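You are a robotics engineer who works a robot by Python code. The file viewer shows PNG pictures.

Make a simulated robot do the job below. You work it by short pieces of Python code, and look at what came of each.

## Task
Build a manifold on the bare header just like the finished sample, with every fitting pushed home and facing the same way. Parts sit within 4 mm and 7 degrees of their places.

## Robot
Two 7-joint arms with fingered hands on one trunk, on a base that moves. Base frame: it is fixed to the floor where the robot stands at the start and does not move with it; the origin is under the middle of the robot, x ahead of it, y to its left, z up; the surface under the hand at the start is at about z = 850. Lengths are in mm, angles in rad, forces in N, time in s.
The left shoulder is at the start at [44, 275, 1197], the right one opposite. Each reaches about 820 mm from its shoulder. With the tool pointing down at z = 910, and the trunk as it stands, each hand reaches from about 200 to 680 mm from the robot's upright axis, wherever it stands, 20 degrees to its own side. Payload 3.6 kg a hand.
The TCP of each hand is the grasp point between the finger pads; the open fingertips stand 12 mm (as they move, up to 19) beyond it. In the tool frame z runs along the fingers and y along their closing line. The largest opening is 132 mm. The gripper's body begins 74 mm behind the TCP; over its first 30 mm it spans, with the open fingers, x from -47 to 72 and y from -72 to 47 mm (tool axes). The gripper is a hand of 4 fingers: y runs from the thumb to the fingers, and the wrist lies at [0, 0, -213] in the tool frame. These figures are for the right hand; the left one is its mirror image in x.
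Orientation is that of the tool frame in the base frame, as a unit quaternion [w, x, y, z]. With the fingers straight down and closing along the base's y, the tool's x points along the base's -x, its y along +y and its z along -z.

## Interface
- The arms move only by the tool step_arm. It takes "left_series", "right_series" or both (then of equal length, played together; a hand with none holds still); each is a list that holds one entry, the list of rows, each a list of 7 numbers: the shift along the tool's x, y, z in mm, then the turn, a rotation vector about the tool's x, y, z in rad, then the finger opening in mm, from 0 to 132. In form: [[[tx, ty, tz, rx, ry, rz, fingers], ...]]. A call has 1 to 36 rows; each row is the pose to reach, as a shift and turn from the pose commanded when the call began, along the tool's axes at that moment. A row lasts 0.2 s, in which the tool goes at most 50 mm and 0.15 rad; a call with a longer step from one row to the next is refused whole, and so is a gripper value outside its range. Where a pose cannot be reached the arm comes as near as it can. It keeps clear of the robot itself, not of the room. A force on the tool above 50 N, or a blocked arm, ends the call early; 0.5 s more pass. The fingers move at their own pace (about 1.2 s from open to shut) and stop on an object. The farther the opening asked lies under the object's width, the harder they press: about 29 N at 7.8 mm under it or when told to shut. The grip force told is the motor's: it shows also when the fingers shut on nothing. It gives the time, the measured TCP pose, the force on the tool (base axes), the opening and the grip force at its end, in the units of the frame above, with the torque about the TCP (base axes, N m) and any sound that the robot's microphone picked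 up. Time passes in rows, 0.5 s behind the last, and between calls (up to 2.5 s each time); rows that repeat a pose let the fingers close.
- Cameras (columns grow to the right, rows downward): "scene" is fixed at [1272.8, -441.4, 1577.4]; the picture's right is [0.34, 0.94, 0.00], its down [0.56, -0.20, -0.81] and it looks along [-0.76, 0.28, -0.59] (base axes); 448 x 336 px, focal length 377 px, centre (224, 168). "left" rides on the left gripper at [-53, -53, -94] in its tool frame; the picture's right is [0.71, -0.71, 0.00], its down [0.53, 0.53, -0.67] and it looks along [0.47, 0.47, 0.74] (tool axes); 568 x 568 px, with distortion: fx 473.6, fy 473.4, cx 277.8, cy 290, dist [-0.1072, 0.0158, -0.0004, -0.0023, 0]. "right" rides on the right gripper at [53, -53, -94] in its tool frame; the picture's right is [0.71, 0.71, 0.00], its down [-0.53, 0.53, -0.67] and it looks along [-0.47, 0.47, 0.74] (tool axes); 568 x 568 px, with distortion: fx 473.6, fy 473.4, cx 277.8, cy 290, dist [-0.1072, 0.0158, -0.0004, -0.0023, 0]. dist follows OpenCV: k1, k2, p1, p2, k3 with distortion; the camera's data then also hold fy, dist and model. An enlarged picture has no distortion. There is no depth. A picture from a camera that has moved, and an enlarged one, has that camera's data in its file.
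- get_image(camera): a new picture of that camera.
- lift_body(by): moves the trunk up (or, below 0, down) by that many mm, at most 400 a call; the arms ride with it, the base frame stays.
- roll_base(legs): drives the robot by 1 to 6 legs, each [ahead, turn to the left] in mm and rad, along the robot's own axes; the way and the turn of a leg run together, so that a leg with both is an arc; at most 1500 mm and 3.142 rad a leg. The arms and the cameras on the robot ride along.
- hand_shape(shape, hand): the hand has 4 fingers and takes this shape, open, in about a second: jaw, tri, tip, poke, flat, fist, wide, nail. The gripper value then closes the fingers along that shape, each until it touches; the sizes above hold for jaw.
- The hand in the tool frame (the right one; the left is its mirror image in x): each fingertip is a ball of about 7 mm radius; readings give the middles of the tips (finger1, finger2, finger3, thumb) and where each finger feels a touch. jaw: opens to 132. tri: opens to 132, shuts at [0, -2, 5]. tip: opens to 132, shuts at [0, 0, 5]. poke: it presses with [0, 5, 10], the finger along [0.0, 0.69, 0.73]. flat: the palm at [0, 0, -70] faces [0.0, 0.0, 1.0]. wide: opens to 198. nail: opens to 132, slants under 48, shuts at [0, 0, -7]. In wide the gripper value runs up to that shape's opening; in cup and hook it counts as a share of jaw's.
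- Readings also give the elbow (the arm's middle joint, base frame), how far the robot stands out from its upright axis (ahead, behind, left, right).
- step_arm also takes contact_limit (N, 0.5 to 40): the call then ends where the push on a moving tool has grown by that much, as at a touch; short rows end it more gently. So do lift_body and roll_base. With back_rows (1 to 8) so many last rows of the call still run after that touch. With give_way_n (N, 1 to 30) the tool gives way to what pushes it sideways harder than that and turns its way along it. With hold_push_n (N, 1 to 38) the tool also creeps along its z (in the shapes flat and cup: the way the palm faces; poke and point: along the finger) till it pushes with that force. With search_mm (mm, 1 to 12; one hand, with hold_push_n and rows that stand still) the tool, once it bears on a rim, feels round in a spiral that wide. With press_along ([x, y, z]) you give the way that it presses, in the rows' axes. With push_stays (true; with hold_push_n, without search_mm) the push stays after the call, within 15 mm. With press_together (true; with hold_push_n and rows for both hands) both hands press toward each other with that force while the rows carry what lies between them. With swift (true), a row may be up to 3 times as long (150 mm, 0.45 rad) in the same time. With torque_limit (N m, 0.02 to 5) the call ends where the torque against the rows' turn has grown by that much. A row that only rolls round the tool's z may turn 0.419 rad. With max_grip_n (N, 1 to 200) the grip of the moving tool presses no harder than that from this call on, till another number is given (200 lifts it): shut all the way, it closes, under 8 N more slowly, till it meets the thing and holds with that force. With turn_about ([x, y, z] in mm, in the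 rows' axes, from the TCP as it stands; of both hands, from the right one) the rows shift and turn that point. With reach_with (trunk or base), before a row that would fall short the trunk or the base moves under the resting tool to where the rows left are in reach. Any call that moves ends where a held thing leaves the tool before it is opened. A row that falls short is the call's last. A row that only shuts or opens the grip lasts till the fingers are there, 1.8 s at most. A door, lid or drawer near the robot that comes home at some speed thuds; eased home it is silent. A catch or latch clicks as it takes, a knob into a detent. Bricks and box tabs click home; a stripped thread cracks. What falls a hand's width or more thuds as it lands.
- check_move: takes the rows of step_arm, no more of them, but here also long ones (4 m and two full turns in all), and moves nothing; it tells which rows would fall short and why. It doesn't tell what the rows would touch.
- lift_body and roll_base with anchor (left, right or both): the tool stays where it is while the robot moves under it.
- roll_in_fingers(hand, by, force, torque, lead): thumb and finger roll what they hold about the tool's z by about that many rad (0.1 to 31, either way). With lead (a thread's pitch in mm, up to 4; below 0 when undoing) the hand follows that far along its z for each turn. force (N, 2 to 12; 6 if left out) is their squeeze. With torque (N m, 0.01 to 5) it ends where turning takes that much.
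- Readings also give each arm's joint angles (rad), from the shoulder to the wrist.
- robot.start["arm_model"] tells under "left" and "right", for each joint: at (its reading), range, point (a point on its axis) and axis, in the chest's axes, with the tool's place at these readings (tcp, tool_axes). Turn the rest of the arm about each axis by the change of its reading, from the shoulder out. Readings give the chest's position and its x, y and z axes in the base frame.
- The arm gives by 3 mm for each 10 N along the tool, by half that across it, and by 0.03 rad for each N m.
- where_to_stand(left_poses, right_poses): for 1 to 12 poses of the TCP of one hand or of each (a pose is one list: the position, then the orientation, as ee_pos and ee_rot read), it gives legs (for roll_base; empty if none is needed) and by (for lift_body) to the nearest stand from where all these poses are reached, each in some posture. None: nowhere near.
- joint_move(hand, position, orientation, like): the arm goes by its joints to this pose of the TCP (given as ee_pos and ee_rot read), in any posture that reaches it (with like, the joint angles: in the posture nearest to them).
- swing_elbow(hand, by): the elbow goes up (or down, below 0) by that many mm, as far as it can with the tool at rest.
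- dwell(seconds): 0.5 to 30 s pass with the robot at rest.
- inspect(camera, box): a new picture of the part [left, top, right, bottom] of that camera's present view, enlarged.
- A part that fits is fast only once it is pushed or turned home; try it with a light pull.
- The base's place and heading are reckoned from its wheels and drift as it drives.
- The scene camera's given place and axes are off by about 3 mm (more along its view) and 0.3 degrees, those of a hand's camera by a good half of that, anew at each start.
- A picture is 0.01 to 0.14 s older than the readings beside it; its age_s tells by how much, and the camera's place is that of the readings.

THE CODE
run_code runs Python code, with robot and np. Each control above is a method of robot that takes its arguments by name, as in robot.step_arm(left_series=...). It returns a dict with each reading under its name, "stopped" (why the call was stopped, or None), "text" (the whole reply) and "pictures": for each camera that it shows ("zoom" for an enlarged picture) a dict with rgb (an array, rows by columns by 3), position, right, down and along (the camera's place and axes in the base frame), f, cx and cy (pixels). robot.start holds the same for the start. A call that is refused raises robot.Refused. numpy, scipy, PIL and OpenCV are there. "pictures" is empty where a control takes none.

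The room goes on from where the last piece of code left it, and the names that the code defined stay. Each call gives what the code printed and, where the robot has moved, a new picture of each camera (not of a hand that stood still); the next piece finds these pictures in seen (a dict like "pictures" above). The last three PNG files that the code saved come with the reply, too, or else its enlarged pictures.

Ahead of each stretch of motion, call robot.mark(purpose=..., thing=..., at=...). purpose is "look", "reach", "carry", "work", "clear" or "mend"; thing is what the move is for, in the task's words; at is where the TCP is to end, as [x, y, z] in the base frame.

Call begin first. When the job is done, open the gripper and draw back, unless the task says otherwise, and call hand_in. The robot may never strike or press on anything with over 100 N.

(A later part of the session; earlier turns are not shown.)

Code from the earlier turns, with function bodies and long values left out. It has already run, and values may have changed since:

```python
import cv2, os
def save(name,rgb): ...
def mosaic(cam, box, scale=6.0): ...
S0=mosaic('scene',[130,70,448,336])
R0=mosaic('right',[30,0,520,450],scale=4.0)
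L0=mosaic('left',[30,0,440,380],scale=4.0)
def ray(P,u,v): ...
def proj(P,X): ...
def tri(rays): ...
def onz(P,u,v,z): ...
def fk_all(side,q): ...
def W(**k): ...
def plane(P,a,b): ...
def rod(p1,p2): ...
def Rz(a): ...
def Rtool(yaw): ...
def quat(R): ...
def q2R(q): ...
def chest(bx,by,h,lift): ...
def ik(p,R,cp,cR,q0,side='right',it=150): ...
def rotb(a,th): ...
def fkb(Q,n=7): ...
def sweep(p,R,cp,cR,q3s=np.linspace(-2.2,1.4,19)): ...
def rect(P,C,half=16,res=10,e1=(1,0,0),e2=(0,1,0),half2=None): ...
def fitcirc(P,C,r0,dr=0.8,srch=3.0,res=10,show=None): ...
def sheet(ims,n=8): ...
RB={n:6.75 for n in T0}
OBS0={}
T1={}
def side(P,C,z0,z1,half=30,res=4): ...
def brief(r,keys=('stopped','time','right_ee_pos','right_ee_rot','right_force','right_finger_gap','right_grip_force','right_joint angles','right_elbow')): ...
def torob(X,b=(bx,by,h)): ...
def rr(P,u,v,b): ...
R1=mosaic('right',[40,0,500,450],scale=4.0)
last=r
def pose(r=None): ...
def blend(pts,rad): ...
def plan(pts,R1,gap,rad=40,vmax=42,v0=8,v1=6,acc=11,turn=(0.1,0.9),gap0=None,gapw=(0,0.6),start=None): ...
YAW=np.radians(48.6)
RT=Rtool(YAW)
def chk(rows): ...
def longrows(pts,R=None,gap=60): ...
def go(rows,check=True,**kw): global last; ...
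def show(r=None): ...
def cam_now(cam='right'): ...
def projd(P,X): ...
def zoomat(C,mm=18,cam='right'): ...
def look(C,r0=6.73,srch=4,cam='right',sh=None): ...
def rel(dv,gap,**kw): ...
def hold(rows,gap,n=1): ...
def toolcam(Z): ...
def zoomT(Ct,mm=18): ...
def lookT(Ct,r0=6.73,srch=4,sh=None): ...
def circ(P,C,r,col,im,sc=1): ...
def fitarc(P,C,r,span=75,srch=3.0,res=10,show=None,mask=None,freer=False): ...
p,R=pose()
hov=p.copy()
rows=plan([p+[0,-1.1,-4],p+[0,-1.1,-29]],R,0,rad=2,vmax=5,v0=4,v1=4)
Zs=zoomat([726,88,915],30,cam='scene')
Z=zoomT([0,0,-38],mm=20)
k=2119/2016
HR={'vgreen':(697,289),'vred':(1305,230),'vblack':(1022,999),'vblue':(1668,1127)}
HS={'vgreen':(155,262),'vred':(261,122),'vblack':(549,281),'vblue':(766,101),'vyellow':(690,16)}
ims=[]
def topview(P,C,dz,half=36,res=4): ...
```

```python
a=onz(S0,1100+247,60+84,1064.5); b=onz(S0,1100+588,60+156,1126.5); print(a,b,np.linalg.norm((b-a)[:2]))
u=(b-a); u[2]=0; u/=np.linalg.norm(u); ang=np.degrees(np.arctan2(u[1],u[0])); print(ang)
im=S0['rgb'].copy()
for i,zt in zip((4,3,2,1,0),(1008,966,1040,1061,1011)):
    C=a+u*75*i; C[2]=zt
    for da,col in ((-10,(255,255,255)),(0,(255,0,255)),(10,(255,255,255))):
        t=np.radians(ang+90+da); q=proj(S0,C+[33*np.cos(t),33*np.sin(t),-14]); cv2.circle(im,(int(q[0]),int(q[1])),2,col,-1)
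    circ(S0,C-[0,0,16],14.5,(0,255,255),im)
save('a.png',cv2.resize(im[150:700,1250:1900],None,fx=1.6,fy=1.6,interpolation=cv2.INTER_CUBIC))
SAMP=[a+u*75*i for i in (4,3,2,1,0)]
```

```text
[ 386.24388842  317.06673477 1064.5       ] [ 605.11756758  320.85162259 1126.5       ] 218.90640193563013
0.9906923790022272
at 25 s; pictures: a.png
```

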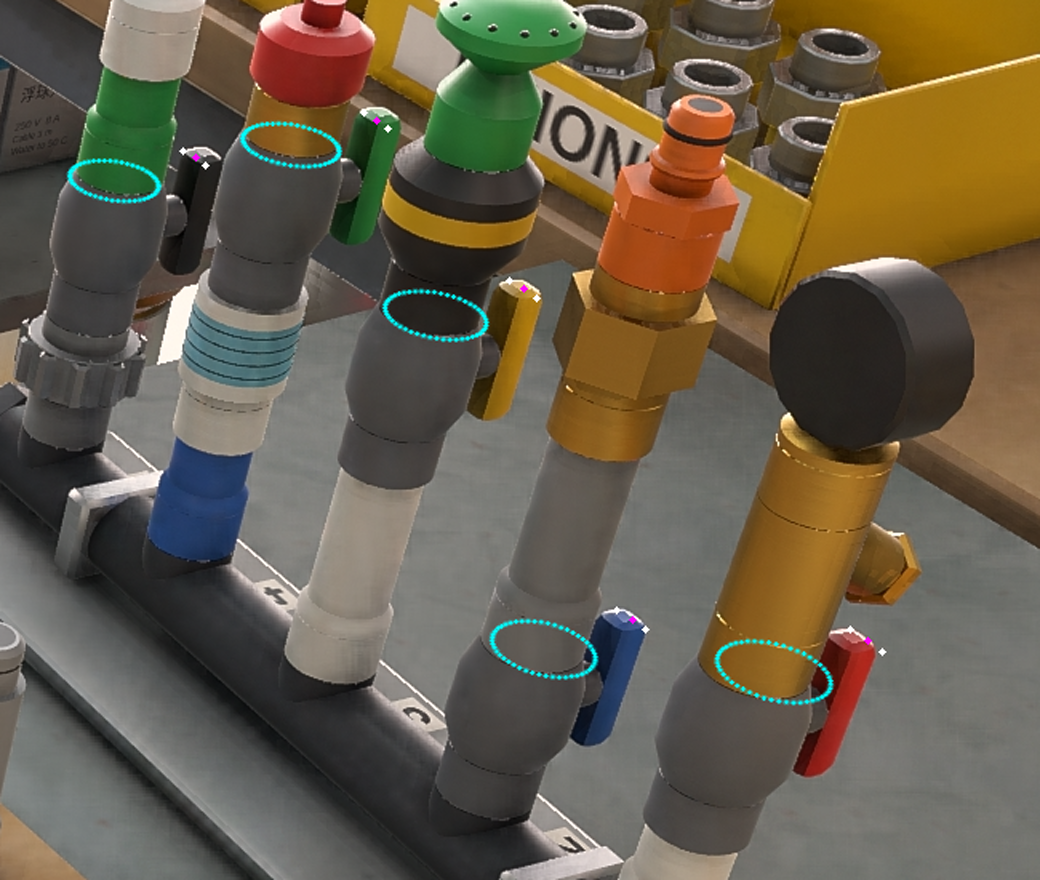

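```python
robot.mark(purpose='work',thing='light pull on the short white coupler',at=[725,84,946])
go([[0,0,-4,0,0,0,0],[0,0,-8,0,0,0,0]]); show(); print(lookT([0,1,19.5]))
Zs=zoomat([726,88,915],30,cam='scene'); print(fitarc(Zs,[725.2,90.4,905.3],14.5,span=80,freer=True))
```

```text
t 25.9 pos [726.   83.3 943. ] rot err [-0.1  -0.05  0.17] F [0.6, 1.3, -6.1] T [0.0, 0.0, 0.0] gap 20.7 grip 29.3 q [0.831, 1.304, -1.274, 1.145, -1.454, 1.087, 1.768] elbow [570.3, -126.2, 1286.8] stopped None
    right_fingertips: [[15.8, 0.3, 3.7], [0.9, 15.7, 3.8], [-15.6, -1.5, 3.8], [-0.8, -14.2, 4.5]] | right_touch: [[14.2, -0.6, 3.7], [0.0, 13.2, 3.9], [-12.1, -0.3, 4.9], [0.8, -10.8, 4.3]] | right joints allow a turn about the tool's z of: [1.222, -4.712]
(array([ 0.35858213,  0.91753643, 19.61138075]), 0.0)
(array([724.81123784,  90.85420496, 905.3       ]), np.float64(14.55454510655546))
at 26 s; pictures: scene, 234_zoom.png, 236_zoom.png
```

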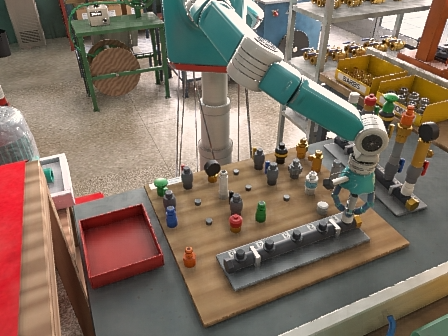

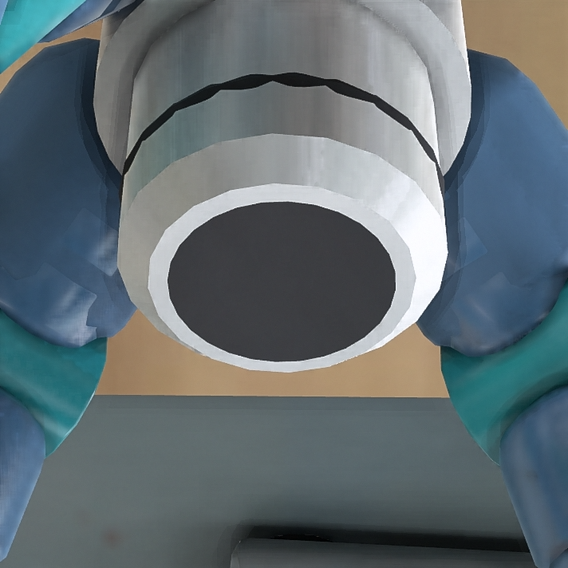

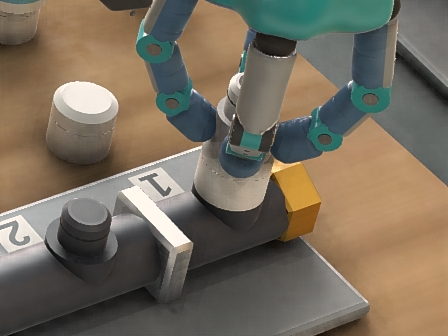

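```python
e1=np.array([np.cos(YAW),np.sin(YAW),0]); Zf=zoomat([726,88,975],80,cam='scene')
im=rect(Zf,[725.0,90.5,945.3+35],80,4,e1,(0,0,-1),half2=60).copy()
for x in range(-80,81,10): cv2.line(im,((80+x)*4,0),((80+x)*4,480),(255,255,0) if x==0 else (200,200,200),1)
for z in range(-20,96,10): y=(95-z)*4; cv2.line(im,(0,y),(640,y),(255,255,0) if z==0 else (200,200,200),1); cv2.putText(im,str(z),(0,y-2),0,0.4,(255,0,0),1)
save('a.png',cv2.resize(im,None,fx=1.5,fy=1.5))
H=dict(wshort=58,blue=58,green=58,vblue=71,vred=71,vyellow=71,vgreen=71,vblack=71,wlong=90,glong=90,union=61,filter=69,strainer=69,check=68,reg=69,orange=50,vent=48,cap=28,spr=47,gauge=68,p1=60,p2=60,p3=60,p4=60,p5=60)
def rigid(A,B):
    a,b=A.mean(0),B.mean(0); U,_,Vt=np.linalg.svd((A-a).T@(B-b)); Rm=(U@Vt).T
    return lambda X:(np.array(X)-a)@Rm.T+b, np.degrees(np.arctan2(Rm[1,0],Rm[0,0]))
m1={n:fitcirc(R1,[T1[n][0],T1[n][1],861+H[n]],RB[n],dr=0.1,srch=6)[0][:2] for n in ['wshort','glong','filter','strainer','check','union','vblue','vyellow','green','cap','p1','p2','p3','p4']}
m0={n:onz(R0,*OBS0['R',n],861+H[n])[:2] for c,n in OBS0 if c=='R'}
com=[n for n in m0 if n in m1 and n[0]!='p']; f01,a01=rigid(np.array([m0[n] for n in com]),np.array([m1[n] for n in com])); print(a01,[(n,(f01(m0[n])-m1[n]).round(1)) for n in m0 if n in m1])
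M={n:f01(m0[n]) for n in m0}; M.update(m1)
M['reg']=m1['union']+m1['vyellow']-m1['vblue']; M['gauge']=M['vred']+M['wlong']-(M['vred']+(M['vblue']-M['vyellow'])); 
ex=(m1['vblue']-m1['vyellow']); M['gauge']=M['wlong']-ex/np.linalg.norm(ex)*85
M['spr']=f01(T1['spr'][:2]+[0.5,-1])
off=np.array([725.6,84.5])-M['p1']; print(off, np.array([698.3,181.1])-M['wshort'])
M={n:v+off for n,v in M.items()}; ZB=859.5
print({n:v.round(1).tolist() for n,v in M.items()})
```

```text
-0.294202519224041 [('green', array([-0., -0.])), ('vblue', array([0.1, 0. ])), ('cap', array([-0.,  0.])), ('wshort', array([-0., -0.])), ('p4', array([0.2, 0.1])), ('p3', array([0.1, 0.1])), ('p2', array([0.2, 0. ])), ('p1', array([0.2, 0.3]))]
[ 1.09789064 -1.493594  ] [ 0.72510375 -1.81014803]
{'vgreen': [493.6, -318.8], 'blue': [543.1, -327.3], 'vred': [404.2, -243.8], 'wlong': [484.5, -159.2], 'vblack': [569.2, -154.5], 'green': [607.1, -98.5], 'vent': [619.1, -176.1], 'orange': [685.3, -319.8], 'vblue': [475.3, 0.5], 'cap': [640.4, 71.9], 'wshort': [698.7, 181.4], 'p5': [742.8, -214.6], 'p4': [738.4, -139.8], 'p3': [734.1, -65.0], 'p2': [729.9, 9.7], 'p1': [725.6, 84.5], 'glong': [551.1, 164.9], 'filter': [556.0, 86.2], 'strainer': [466.2, 161.6], 'check': [380.8, 157.6], 'union': [470.8, 80.9], 'vyellow': [390.4, -4.3], 'reg': [385.8, 76.1], 'gauge': [399.7, -163.9], 'spr': [408.9, -326.7]}
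at 26 s; pictures: a.png
```

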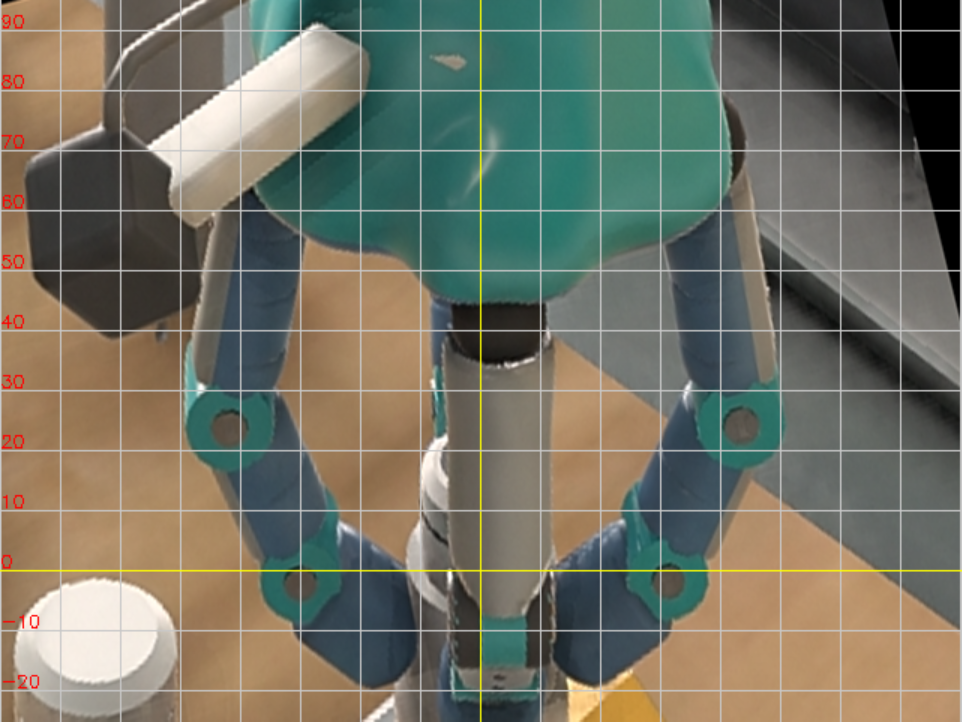

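```python
robot.mark(purpose='clear',thing='short white coupler',at=[725,84,998])
go([[0,0,0,0,0,0,46]],check=False)
last=robot.lift_body(by=52); show()
robot.mark(purpose='reach',thing='blue-handled valve',at=[475,0,907])
p,R=pose(); tgt=np.r_[M['vblue'],ZB+71+28]
go(plan([tgt+[12,4,34],tgt],RT,54,rad=60,gap0=46)); show()
print(lookT([0,0,-28],srch=6))
```

```text
t 28.8 pos [725.6  83.4 997.7] rot err [-0.1  -0.05  0.17] F [-0.2, 0.0, -0.1] T [-0.02, -0.01, 0.01] gap 47.3 grip 0.0 q [0.766, 1.292, -1.147, 1.148, -1.522, 1.14, 1.775] elbow [570.8, -130.6, 1332.2] stopped None
    right_fingertips: [[30.1, 0.9, 5.3], [-0.6, 29.2, 4.8], [-29.3, -0.4, 5.1], [0.1, -29.4, 4.5]]
t 31.3 pos [475.8   1.4 959.3] rot err [-0.06 -0.15  0.17] F [-0.4, 0.5, -0.4] T [0.01, -0.04, 0.03] gap 54.8 grip 0.0 q [0.447, 1.501, -1.227, 2.199, -2.147, 0.977, 2.772] elbow [556.7, -217.8, 1346.5] stopped None
    right_fingertips: [[32.4, 0.3, 5.0], [0.0, 33.3, 5.2], [-34.0, -0.1, 4.8], [-0.1, -32.9, 5.4]] | right joints allow a turn about the tool's z of: [0.349, -6.283]
(array([ -0.12496213,  -0.8926718 , -26.86525605]), 0.0011906055730639409)
at 31 s; pictures: scene, right, left, 245_zoom.png
```

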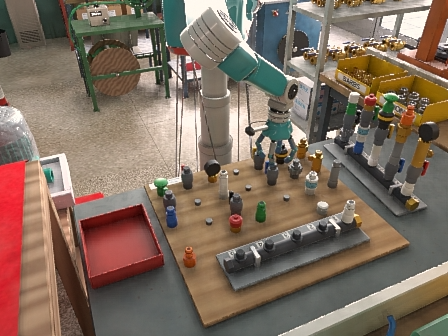

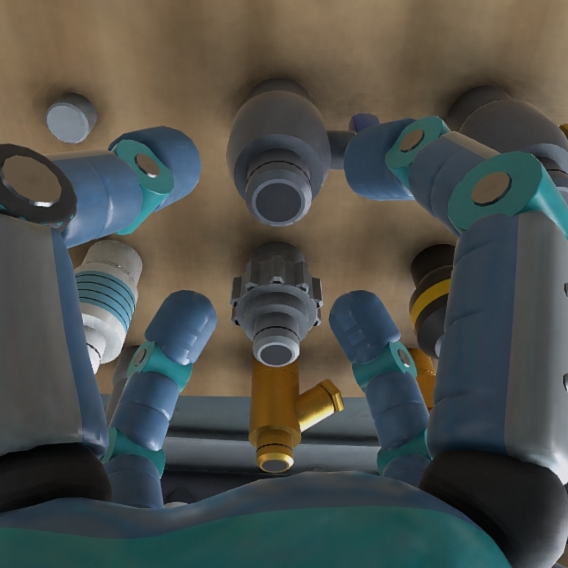

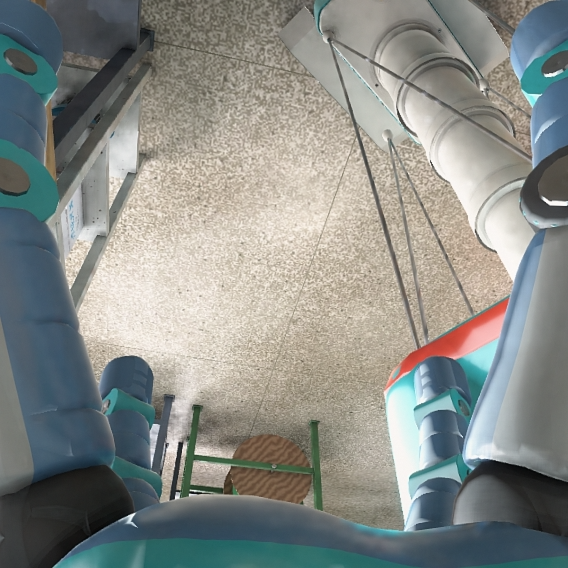

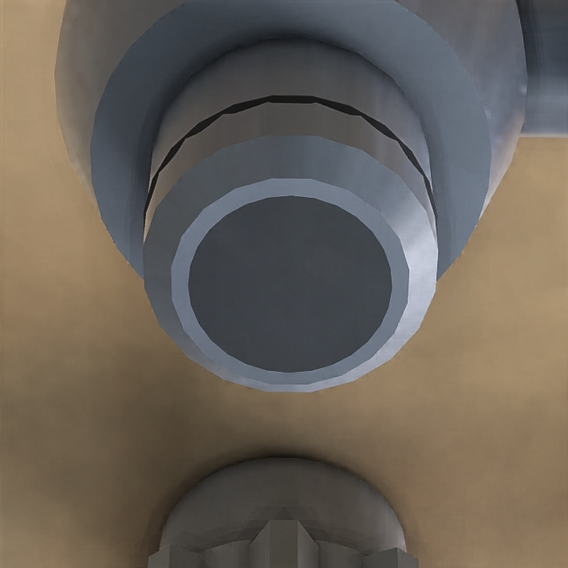

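```python
C0=np.array([0.3,1.1])
def Tdir(v):
    # a vector of the riding frame in base axes
    return pose()[1]@RT.T@np.array(v,float)
def descend(top,above,gap0,gap1):
    d=np.r_[top[:2]-C0,top[2]-above]; p,R=pose(); d=Tdir(d)
    rows=plan([p+[d[0],d[1],d[2]*0.35],p+d],R,gap1,gap0=gap0,vmax=22,rad=10,gapw=(0.3,1))
    return hold(rows,0)
top,_=lookT([0,-1,-27])
go(descend(top,25,54,48)); show(); top,e=lookT([0.3,1.1,25]); print(top,e)
```

```text
t 33.9 pos [ 4.746e+02 -6.000e-01  9.075e+02] rot err [-0.06 -0.15  0.17] F [-0.1, -0.4, 0.0] T [-0.01, -0.01, 0.01] gap 31.8 grip 20.2 q [0.386, 1.379, -1.25, 2.059, -2.238, 0.934, 2.761] elbow [551.9, -208.2, 1309.3] stopped None
    right_fingertips: [[20.6, -1.3, 5.6], [0.2, 22.1, 5.0], [-21.1, 0.3, 4.7], [-0.2, -20.8, 4.0]] | right_touch: [[17.5, -0.1, 4.8], [0.9, 17.5, 5.1], [-16.4, 0.1, 4.3], [0.6, -17.5, 3.5]] | right joints allow a turn about the tool's z of: [1.396, -6.283]
[ 0.49604788  0.95606289 25.29143182] 0.0016125089780700819
at 34 s; pictures: scene, right, 248_zoom.png, 252_zoom.png
```

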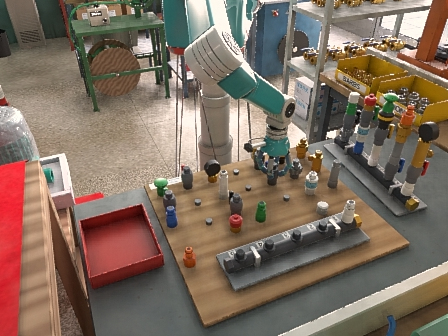

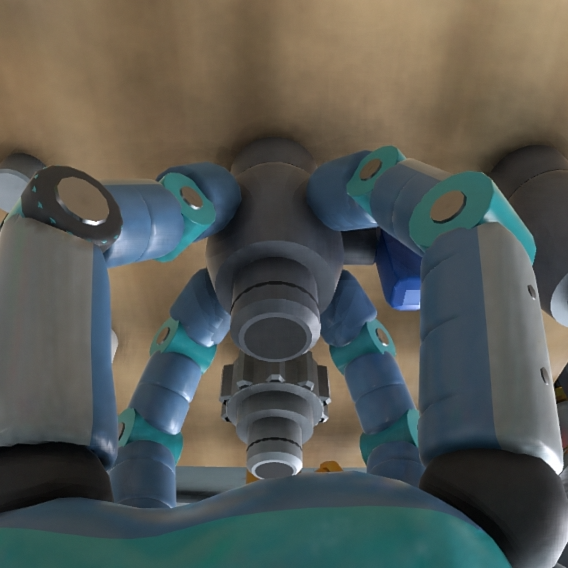

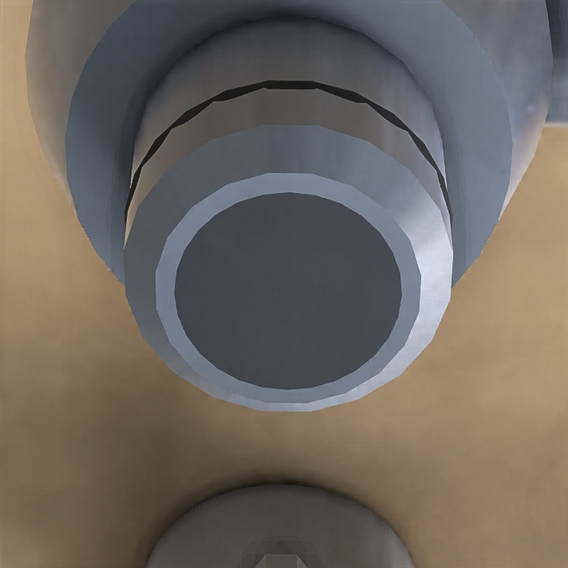

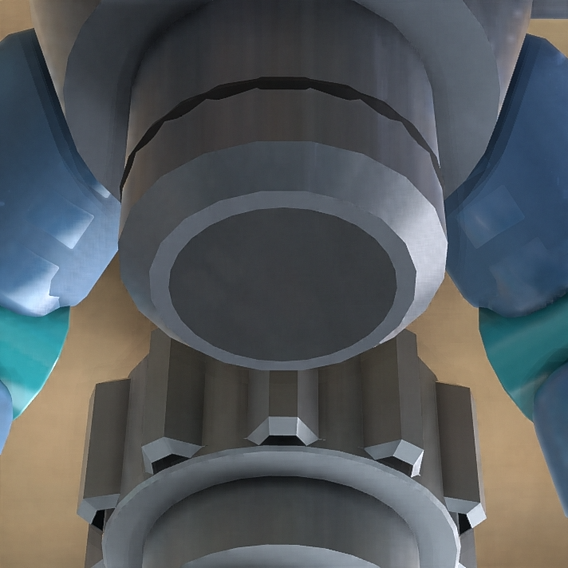

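```python
np.set_printoptions(suppress=True,precision=2)
STK={f'p{i}':dict(z=ZB+60,r=14.5,parts=[]) for i in range(1,6)}
RS=dict(wshort=12.5,blue=12.5,green=12.5,wlong=12.5,glong=12.5,vblue=14.5,vred=14.5,vyellow=14.5,vgreen=14.5,vblack=14.5,union=14.5,filter=17.5,strainer=14.5,check=14.5,reg=14.5)
def seat(port,n): s=STK[port]; s['z']+=H[n]-16+0.3; s['r']=RS.get(n); s['parts'].append(n)
seat('p1','wshort')
DZS=1.8  # scene frame z minus the robot's
PS={f'p{i}':fitarc(S0,[*T1[f'p{i}'][:2],905.3],14.5,span=100)[:2] for i in range(1,6)}; print(PS)
def align(port,below,gapz=10,spanT=70,spanS=75):
    s=STK[port]; sh=[]
    Z=zoomT([0,0,-below-gapz/2-6],mm=26)
    B=fitarc(Z,[C0[0],C0[1],-below],14.5,span=60,show=sh,srch=3)
    zs=-below-gapz-16
    K=fitarc(Z,[B[0],B[1],zs],s['r'],span=spanT,show=sh,srch=4)
    Dh=B-K; dh=Z['position']-K; dh/=np.linalg.norm(dh)
    zs2=s['z']+DZS-16; Zs=zoomat([*PS[port],zs2+16],30,cam='scene')
    B2=fitarc(Zs,[PS[port][0]+Dh[0],PS[port][1]+Dh[1],zs2+16+gapz],14.5,span=spanS,show=sh,srch=4)
    K2=fitarc(Zs,[*PS[port],zs2],s['r'],span=90,show=sh,srch=2)
    Ds=B2-K2; ds=Zs['position']-K2; ds/=np.linalg.norm(ds)
    D,e=tri([(Dh,dh),(Ds,ds)])
    print('B',B,'hand',Dh,'scene',Ds,'K2 off',K2[:2]-PS[port],'-> D',D,np.round(e,2))
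    save('a.png',sheet([cv2.resize(x,(200,200),interpolation=cv2.INTER_AREA) for x in sh],4))
    return D
def carry(n,port,below,zc,via=(),gapz=10,R=None,up=None):
    p,_=pose(); s=STK[port]; tz=s['z']+gapz+below; tgt=np.r_[M[port]-C0,tz]
    robot.mark(purpose='carry',thing=f'{NAME[n]} to port {port[1]}',at=[float(x) for x in (tgt-[0,0,gapz+16]).round(0)])
    z1=up or zc
    pts=[[p[0],p[1],z1],*via,[tgt[0],tgt[1],max(zc,tz+18)],tgt]
    return plan(pts,RT if R is None else R,0,rad=[min(50,z1-p[2]-22)]+[60]*len(via)+[35],v0=7,acc=9)
NAME=dict(wshort='short white coupler',blue='short blue coupler',green='short green coupler',vblue='blue-handled valve',vred='red-handled valve',vyellow='yellow-handled valve',vgreen='green-handled valve',vblack='black-handled valve',wlong='long white riser',glong='long grey riser',union='grey union',filter='white filter with teal rings',strainer='brass strainer',check='brass hex fitting',reg='black regulator with yellow band',orange='orange hose connector',vent='red air vent',cap='white cap',spr='green sprinkler head',gauge='pressure gauge')
below=71-top[2]
go(carry('vblue','p2',below,985)); show(); top,e=lookT(top); print(top); below=71-top[2]
D=align('p2',below)
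```

```text
{'p1': array([725.26,  90.42]), 'p2': array([730.15,  15.51]), 'p3': array([734.84, -59.31]), 'p4': array([ 739.65, -134.19]), 'p5': array([ 744.39, -209.05])}
t 37.1 pos [728.4   7.7 976. ] rot err [-0.26  0.01 -0.29] F [0.1, -0.6, -0.1] T [0.0, -0.01, 0.01] gap 31.8 grip 20.3 q [0.583, 1.407, -1.115, 1.223, -1.463, 1.016, 1.696] elbow [565.7, -178.2, 1338.2] stopped None
    right_fingertips: [[20.6, -1.3, 5.6], [0.2, 22.1, 5.0], [-21.1, 0.3, 4.7], [-0.2, -20.8, 4.0]] | right_touch: [[17.8, 0.2, 5.1], [0.4, 18.2, 5.0], [-16.6, 0.3, 4.5], [0.4, -17.1, 4.7]] | right joints allow a turn about the tool's z of: [1.222, -4.712]
[ 0.59  0.92 25.23]
B [  1.07   1.29 -45.77] hand [ 0.65 -2.16 26.  ] scene [ 1.39 -2.64 26.  ] K2 off [-0.1   0.05] -> D [ 0.6  -1.84 25.04] [0.13 0.13]
at 37 s; pictures: scene, right, a.png
```

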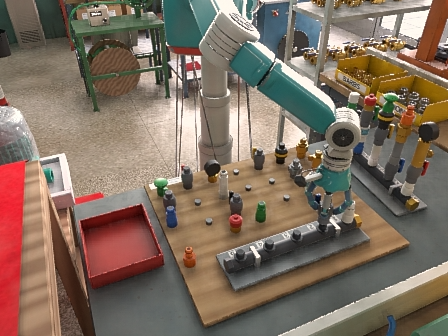

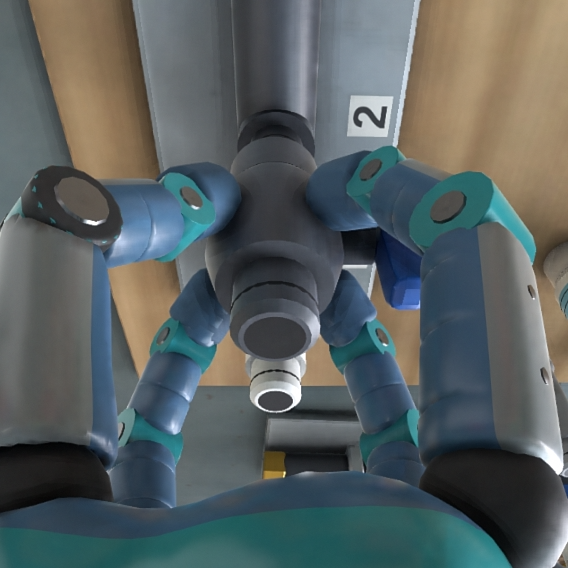

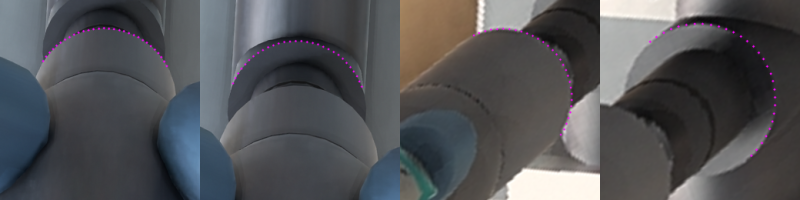

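```python
def handle_yaw(top,name='h.png'):
    C=top+[-33*np.cos(np.radians(3.3)),-33*np.sin(np.radians(3.3)),-14]
    Z=zoomT(C,mm=14); im=rect(Z,C,10,10,(0,-1,0),(-1,0,0)).copy()
    for a in (-7,0,7):
        t=np.radians(183.3+a); X=top+[33*np.cos(t),33*np.sin(t),-14]-C
        cv2.circle(im,(int((10-X[1])*10),int((10-X[0])*10)),3,(255,0,255) if a==0 else (255,255,0),-1)
    return im[:200,:200]
def seam(port):
    s=STK[port]; zs=s['z']+DZS-16; Zs=zoomat([*PS[port],zs+10],30,cam='scene')
    uv=proj(Zs,[*PS[port],zs+5]).astype(int); l=int(np.clip(uv[0]-100,0,248)); t=int(np.clip(uv[1]-100,0,136))
    return Zs['rgb'][t:t+200,l:l+200]
def push(n,port,D,over=6,lim=20):
    p,R=pose(); d=Tdir([-D[0],-D[1],0]); dz=Tdir([0,0,-1])
    robot.mark(purpose='work',thing=f'push the {NAME[n]} home on port {port[1]}',at=[float(x) for x in (p+d+dz*D[2]).round(0)])
    rows=plan([p+d+dz*4,p+d+dz*(D[2]+over)],R,0,rad=2,vmax=5,v0=5,v1=5)
    go(rows,contact_limit=lim); show()
    return 'snap' in last['text']
h0=handle_yaw(top)
ok=push('vblue','p2',D); top,e=lookT(top); print(ok,top)
save('a.png',np.hstack([h0,handle_yaw(top),seam('p2')]))
```

```text
t 39.0 pos [729.5   9.7 950.2] rot err [-0.06 -0.15 -0.44] F [-2.0, -1.4, 11.7] T [-0.08, 0.07, -0.01] gap 31.8 grip 28.3 q [0.572, 1.34, -1.124, 1.147, -1.475, 0.988, 1.674] elbow [565.2, -171.2, 1318.9] stopped None
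    right_fingertips: [[21.0, -1.0, 4.1], [0.3, 22.4, 3.5], [-21.1, 0.3, 4.7], [-0.2, -19.6, 4.7]] | right_touch: [[18.4, 0.2, 4.5], [0.3, 18.2, 3.9], [-16.9, 0.0, 4.3], [0.5, -17.3, 4.1]] | right joints allow a turn about the tool's z of: [1.222, -4.538] | heard: snap
True [ 0.9   1.57 25.85]
at 39 s; pictures: scene, right, a.png
```

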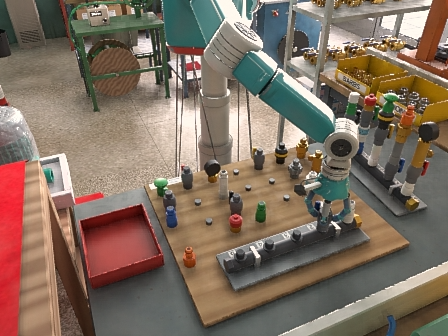

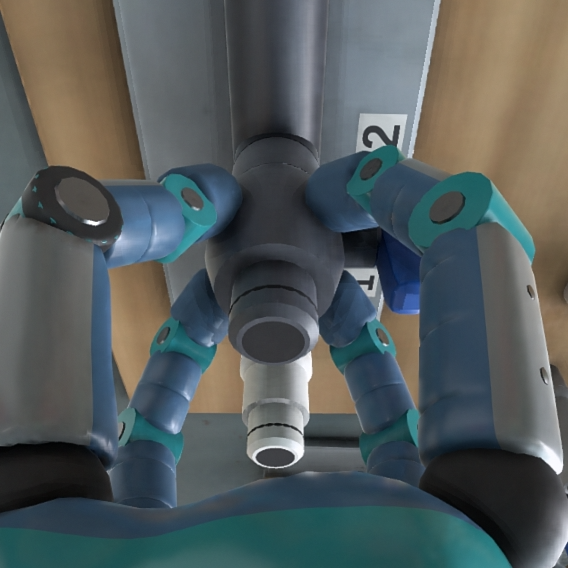

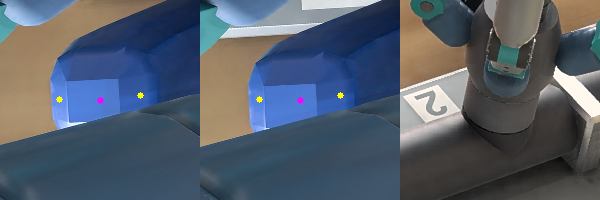

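```python
def leave(ztop,tgt,gap,gapn,via=(),R=None,zc=None,unload=6,turn=(0.25,0.9),vmax=42):
    # open, rise off the stack and travel to tgt in one path
    p,R0_=pose(); z1=max(ztop+34,zc or 0); tgt=np.array(tgt,float)
    p1=p+[0,0,unload-3]
    pts=[[p[0],p[1],z1],*via,[tgt[0],tgt[1],tgt[2]+25],tgt] if not len(via) or via[-1] is not None else [[p[0],p[1],z1],*via[:-1],tgt]
    nv=len(pts)-3
    rows=plan(pts,RT if R is None else R,gapn,rad=[max(22,z1-ztop-14)]+[70]*max(nv,0)+[60],gap0=gap,gapw=(0.2,0.7),v0=9,turn=turn,vmax=vmax)
    for r_ in rows[:2]: r_[2]=min(r_[2],-unload)
    return [[0,0,-unload,0,0,0,float(gap)]]+rows
def reach(n,prev,port,gap,gapn,hover=28,**kw):
    tgt=np.r_[M[n]-C0,ZB+H[n]+hover]
    robot.mark(purpose='reach',thing=NAME[n],at=[float(x) for x in (tgt-[0,0,hover+20]).round(0)])
    return leave(STK[port]['z'],tgt,gap,gapn,**kw)
seat('p2','vblue')
rows=reach('wlong','vblue','p2',54,46); print(len(rows))
go(rows); show(); top,e=lookT([0,1,-28],srch=6); print(top,e); save('a.png',seam('p2'))
```

```text
14
t 42.1 pos [ 483.9 -162.3  971. ] rot err [0.16 0.2  0.17] F [0.9, 1.3, 0.1] T [-0.01, 0.02, 0.01] gap 45.1 grip 0.1 q [0.068, 1.883, -1.311, 2.295, -2.438, 0.494, 2.824] elbow [533.1, -273.3, 1448.7] stopped None
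    right_fingertips: [[30.9, 0.2, 5.8], [-0.4, 30.2, 5.0], [-29.2, 0.7, 5.3], [0.2, -30.2, 4.9]] | right joints allow a turn about the tool's z of: [0.175, -5.76]
[  0.34   4.44 -36.97] 0.23453975614844325
at 42 s; pictures: scene, right, a.png
```

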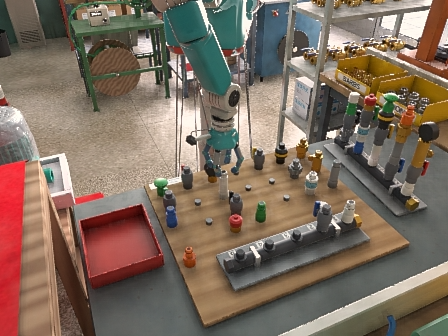

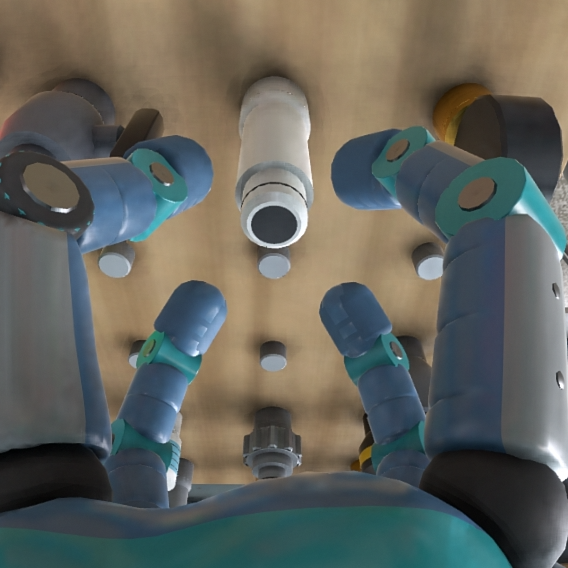

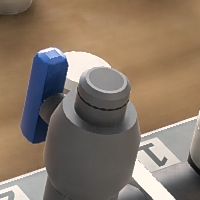

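```python
def leave(ztop,tgt,gap,gapn,via=(),R=None,zc=None,unload=6,turn=(0.25,0.9),vmax=42,direct=False):
    p,R0_=pose(); z1=max(ztop+34,zc or 0); tgt=np.array(tgt,float)
    pts=[[p[0],p[1],z1],*via]+([] if direct else [[tgt[0],tgt[1],tgt[2]+25]])+[tgt]
    rows=plan(pts,RT if R is None else R,gapn,rad=[max(22,z1-ztop-14)]+[70]*(len(pts)-3),gap0=gap,gapw=(0.2,0.7),v0=9,turn=turn,vmax=vmax) if len(pts)==3 and False else plan(pts,RT if R is None else R,gapn,rad=[max(22,z1-ztop-14)]+[70]*(len(pts)-3)+[70],gap0=gap,gapw=(0.2,0.7),v0=9,turn=turn,vmax=vmax)
    for r_ in rows: r_[2]-=unload
    return [[0,0,-unload,0,0,0,float(gap)]]+rows
def find(n,r0=None):
    p,R=pose(); g=RT@R.T@(np.r_[M[n],ZB+H[n]]-p)
    best=None
    for dz in (0,-4,4):
        X,e=lookT(g+[0,0,dz],r0=r0 or RB.get(n,6.73) if n in('orange','vent','cap') else 6.73,srch=6)
        if best is None or e<best[1]: best=(X,e)
        if e<0.02: break
    print(n,'expected',g,'seen',best[0],round(best[1],3)); return best
top,e=find('wlong'); assert e<0.03
go(descend(top,35,46,40)); show(); top,e=lookT([0.3,1.1,35]); print(top,e); save('a.png',seam('p2'))
```

```text
wlong expected [  0.71   3.05 -21.51] seen [  0.92   3.   -20.83] 0.002
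t 45.0 pos [ 483.9 -159.3  916.1] rot err [0.16 0.2  0.17] F [0.5, -0.6, 0.7] T [-0.02, -0.01, 0.03] gap 19.6 grip 20.6 q [0.12, 1.71, -1.395, 2.155, -2.522, 0.515, 2.868] elbow [540.8, -269.6, 1392.8] stopped None
    right_fingertips: [[16.7, -0.6, 4.9], [-0.1, 16.2, 5.0], [-14.9, 0.2, 5.2], [-0.4, -14.3, 4.7]] | right_touch: [[12.3, -0.4, 5.1], [0.1, 12.7, 4.9], [-11.4, 0.7, 5.3], [0.4, -12.3, 5.3]] | right joints allow a turn about the tool's z of: [0.175, -6.283]
[-0.12  0.35 35.61] 0.04825960443104771
at 45 s; pictures: scene, right, a.png
```

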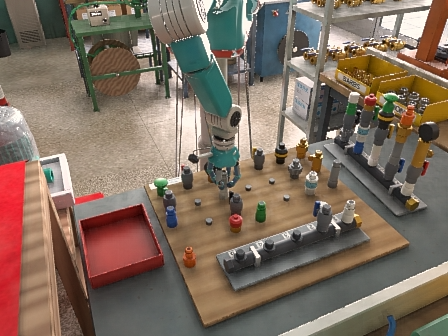

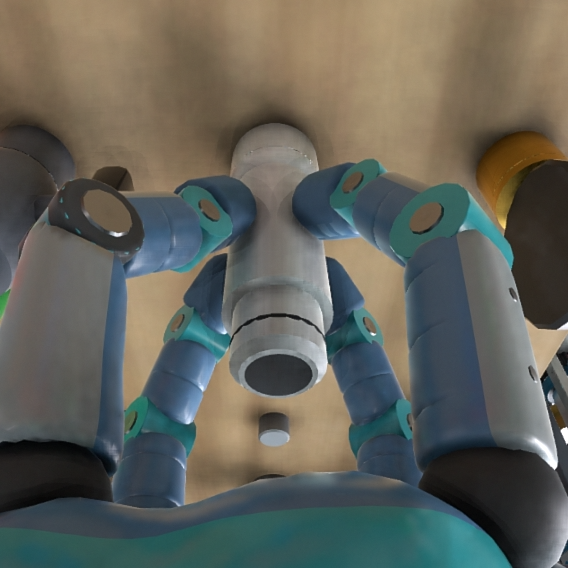

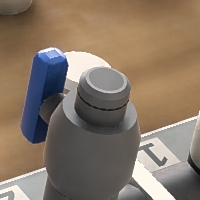

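```python
below=90-top[2]
go(carry('wlong','p3',below,1008)); show(); top,e=lookT(top); print(top,e); below=90-top[2]
D=align('p3',below)
```

```text
t 48.1 pos [734.9 -67.5 983.7] rot err [0.11 0.3  0.17] F [-0.6, -0.6, 0.4] T [-0.01, 0.0, -0.02] gap 19.6 grip 20.7 q [0.447, 1.571, -1.117, 1.304, -1.319, 0.92, 1.555] elbow [560.9, -221.7, 1367.6] stopped None
    right_fingertips: [[16.7, -0.6, 4.9], [-0.1, 16.2, 5.0], [-14.9, 0.2, 5.2], [-0.4, -14.3, 4.7]] | right_touch: [[13.7, -0.1, 4.8], [0.2, 11.4, 5.3], [-11.1, 0.5, 6.0], [0.1, -12.1, 5.0]] | right joints allow a turn about the tool's z of: [1.396, -4.538]
[ 0.15  0.34 35.5 ] 0.0025349838267012537
B [  1.07   0.39 -54.5 ] hand [ 1.44 -1.42 26.  ] scene [ 2.37 -1.56 26.  ] K2 off [-0.02  0.01] -> D [ 1.41 -0.88 24.8 ] [0.01 0.01]
at 48 s; pictures: scene, right, a.png
```

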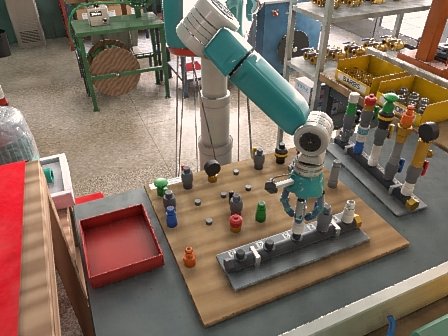

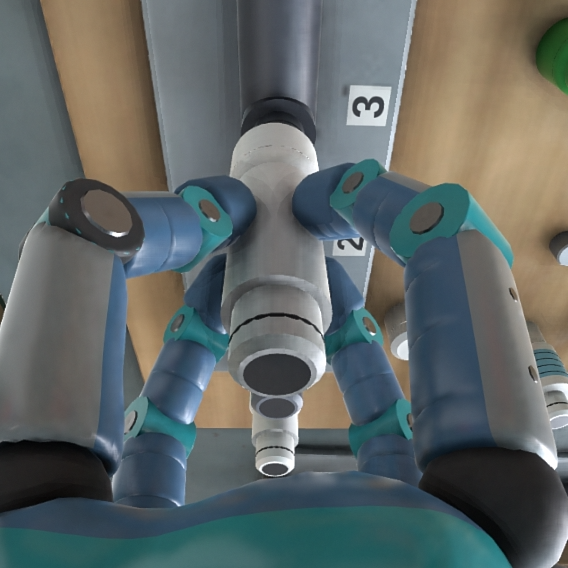

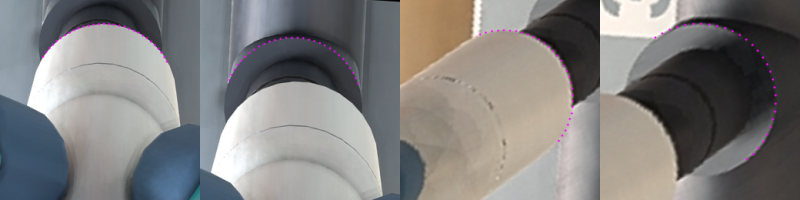

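```python
ok=push('wlong','p3',D); s_=seam('p3'); save('a.png',s_)
if ok:
    seat('p3','wlong')
    rows=reach('blue','wlong','p3',44,44,R=Rtool(np.radians(35.6)),hover=32); print(len(rows))
    go(rows); show(); top,e=find('blue')
```

```text
t 50.0 pos [734.6 -64.6 958.5] rot err [0.1  0.05 0.07] F [-0.9, 0.8, 12.2] T [-0.02, 0.05, -0.01] gap 19.6 grip 29.2 q [0.436, 1.503, -1.126, 1.241, -1.337, 0.892, 1.543] elbow [558.7, -212.7, 1346.0] stopped None
    right_fingertips: [[16.7, -0.6, 4.9], [-0.1, 16.2, 5.0], [-13.7, 0.3, 4.2], [0.7, -15.2, 4.0]] | right_touch: [[13.2, 0.2, 4.6], [0.0, 11.9, 5.1], [-10.3, -0.4, 4.1], [-0.3, -12.5, 3.5]] | right joints allow a turn about the tool's z of: [1.396, -4.538] | heard: snap
15
t 54.0 pos [ 541.5 -328.3  951.1] rot err [  0.     0.   -12.85] F [-0.3, 0.3, -0.5] T [0.01, -0.01, 0.04] gap 43.8 grip 0.0 q [0.813, 1.861, -2.539, 1.833, 1.351, 0.157, -0.939] elbow [529.9, -270.3, 1448.4] stopped None
    right_fingertips: [[29.2, 0.0, 4.4], [0.8, 28.9, 4.6], [-28.9, 0.5, 4.8], [0.0, -28.2, 5.0]] | right joints allow a turn about the tool's z of: [4.014, -2.094]
blue expected [  1.35   1.31 -33.6 ] seen [  2.18   1.31 -31.61] 0.002
at 54 s; pictures: scene, right, a.png
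```

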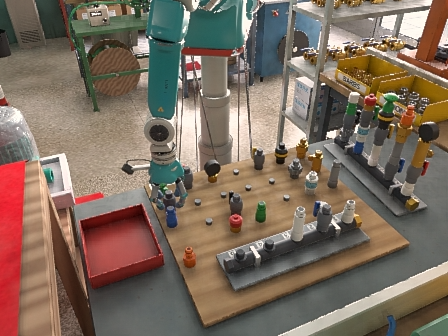

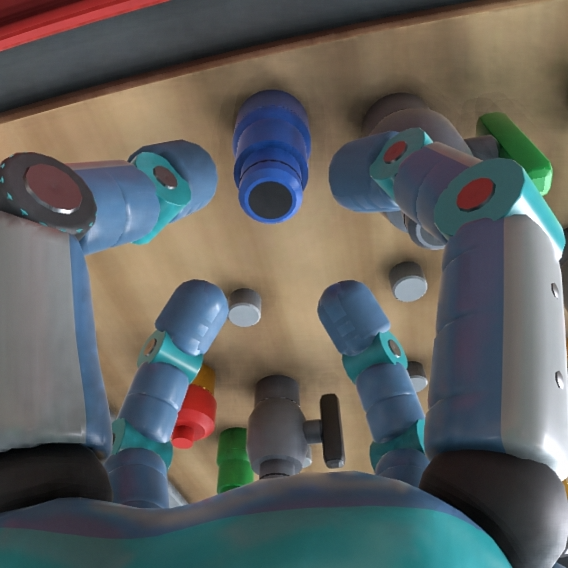

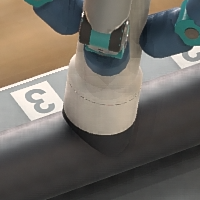

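```python
rows=descend(top,19,44,38); print(chk(rows))
p,R=pose(); d=Tdir(np.r_[top[:2]-C0,top[2]-19])
print(chk(longrows([p+d,p+d+[0,0,80],(738,-140,985),(738,-140,968),(738,-140,938)],R=R)))
cp=np.array(last['chest position']); cR=np.array(last['chest axes']).T
Q,mm,am,el=sweep(p+d,R,cp,cR,q3s=np.linspace(-2.55,1.0,15))
for a,b,c in zip(Q,mm,el): print(a,round(b,2),c.round(0))
```

```text
every row is in reach
every row is in reach
[ 0.7   1.61 -2.55  1.69 -1.51 -0.32  2.09] 0.02 [ 554. -237. 1388.]
[ 0.51  1.67 -2.3   1.7  -1.56 -0.23  2.07] 0.27 [ 545. -257. 1394.]
[ 0.31  1.71 -2.04  1.71 -1.6  -0.17  2.07] 0.52 [ 538. -272. 1397.]
[ 0.1   1.72 -1.79  1.72 -1.64 -0.12  2.09] 0.78 [ 532. -284. 1399.]
[-0.11  1.73 -1.54  1.72 -1.72 -0.07  2.14] 0.8 [ 526. -295. 1400.]
[-0.32  1.72 -1.28  1.71 -1.99 -0.02  2.38] 0.62 [ 519. -306. 1401.]
[-0.53  1.7  -1.03  1.71 -1.2   0.03  1.56] 0.62 [ 511. -318. 1401.]
[-0.73  1.66 -0.77  1.7  -1.47  0.1   1.79] 0.43 [ 500. -333. 1400.]
[-0.9   1.59 -0.52  1.69 -1.57  0.2   1.81] 0.25 [ 485. -352. 1396.]
[-1.03  1.46 -0.27  1.68 -1.66  0.34  1.79] 0.12 [ 459. -379. 1386.]
[-1.08  1.25 -0.01  1.68 -1.78  0.57  1.71] 0.07 [ 416. -411. 1360.]
[-1.04  0.96  0.24  1.68 -1.94  0.87  1.58] 0.11 [ 356. -432. 1308.]
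[-0.92  0.66  0.49  1.69 -2.13  1.18  1.4 ] 0.24 [ 299. -420. 1238.]
[-0.75  0.42  0.75  1.7  -2.33  1.44  1.19] 0.41 [ 264. -377. 1172.]
[-0.55  0.24  1.    1.71 -2.55  1.62  0.97] 0.31 [ 254. -320. 1123.]
at 54 s; pictures: scene
```

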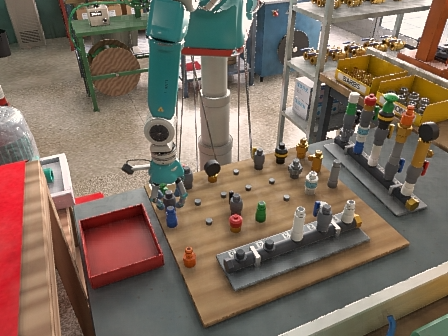

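```python
go(rows); show(); top,e=lookT([0.3,1.1,19]); print(top,e)
save('a.png',zoomat([545,-322,920],50,cam='scene')['rgb'])
```

```text
t 56.6 pos [ 543.2 -328.6  899.9] rot err [  0.     0.   -12.85] F [1.3, 0.0, -0.7] T [-0.01, 0.01, -0.01] gap 19.8 grip 28.9 q [0.475, 1.66, -2.258, 1.688, 1.587, 0.232, -1.07] elbow [545.7, -255.2, 1393.6] stopped None
    right_fingertips: [[15.4, -0.3, 3.9], [-0.3, 17.6, 4.2], [-15.2, 0.2, 5.1], [-0.1, -15.1, 4.1]] | right_touch: [[13.1, -0.6, 4.0], [0.8, 13.0, 4.9], [-11.8, 0.2, 5.6], [0.5, -10.8, 4.3]] | right joints allow a turn about the tool's z of: [4.014, -1.92]
[ 0.15  1.38 20.91] 0.0039491365094650455
at 57 s; pictures: scene, right, a.png
```

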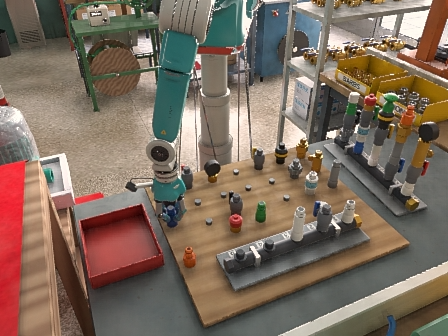

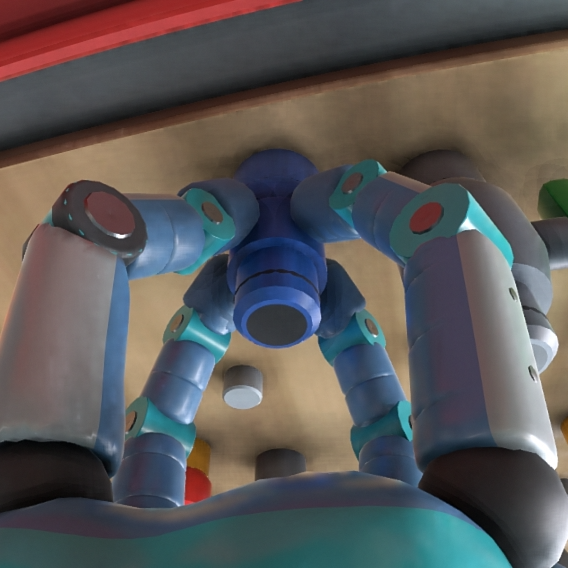

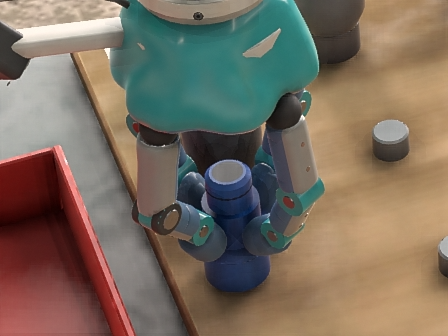

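```python
below=58-top[2]
go(carry('blue','p4',below,990)); show(); top,e=lookT(top); print(top,e); below=58-top[2]
D=align('p4',below)
```

```text
t 60.2 pos [ 738.6 -142.1  966.4] rot err [-0.26  0.01 -0.19] F [0.0, -0.2, -0.3] T [-0.03, 0.0, 0.0] gap 19.8 grip 29.0 q [0.202, 1.595, -1.014, 1.25, -1.211, 0.819, 1.377] elbow [549.1, -250.8, 1370.1] stopped None
    right_fingertips: [[15.4, -0.3, 3.9], [-0.3, 17.6, 4.2], [-15.2, 0.2, 5.1], [-0.1, -15.1, 4.1]] | right_touch: [[13.2, -0.3, 3.9], [0.0, 12.5, 4.5], [-11.8, -0.2, 4.7], [-0.1, -11.6, 4.3]] | right joints allow a turn about the tool's z of: [1.571, -4.363]
[ 0.01  1.75 20.73] 0.00374907290672688
B [  0.05   1.34 -37.27] hand [-0.74 -1.19 26.  ] scene [-0.3  -1.15 26.  ] K2 off [-0.06  0.06] -> D [-0.75 -0.9  25.42] [0.01 0.01]
at 60 s; pictures: scene, right, a.png
```

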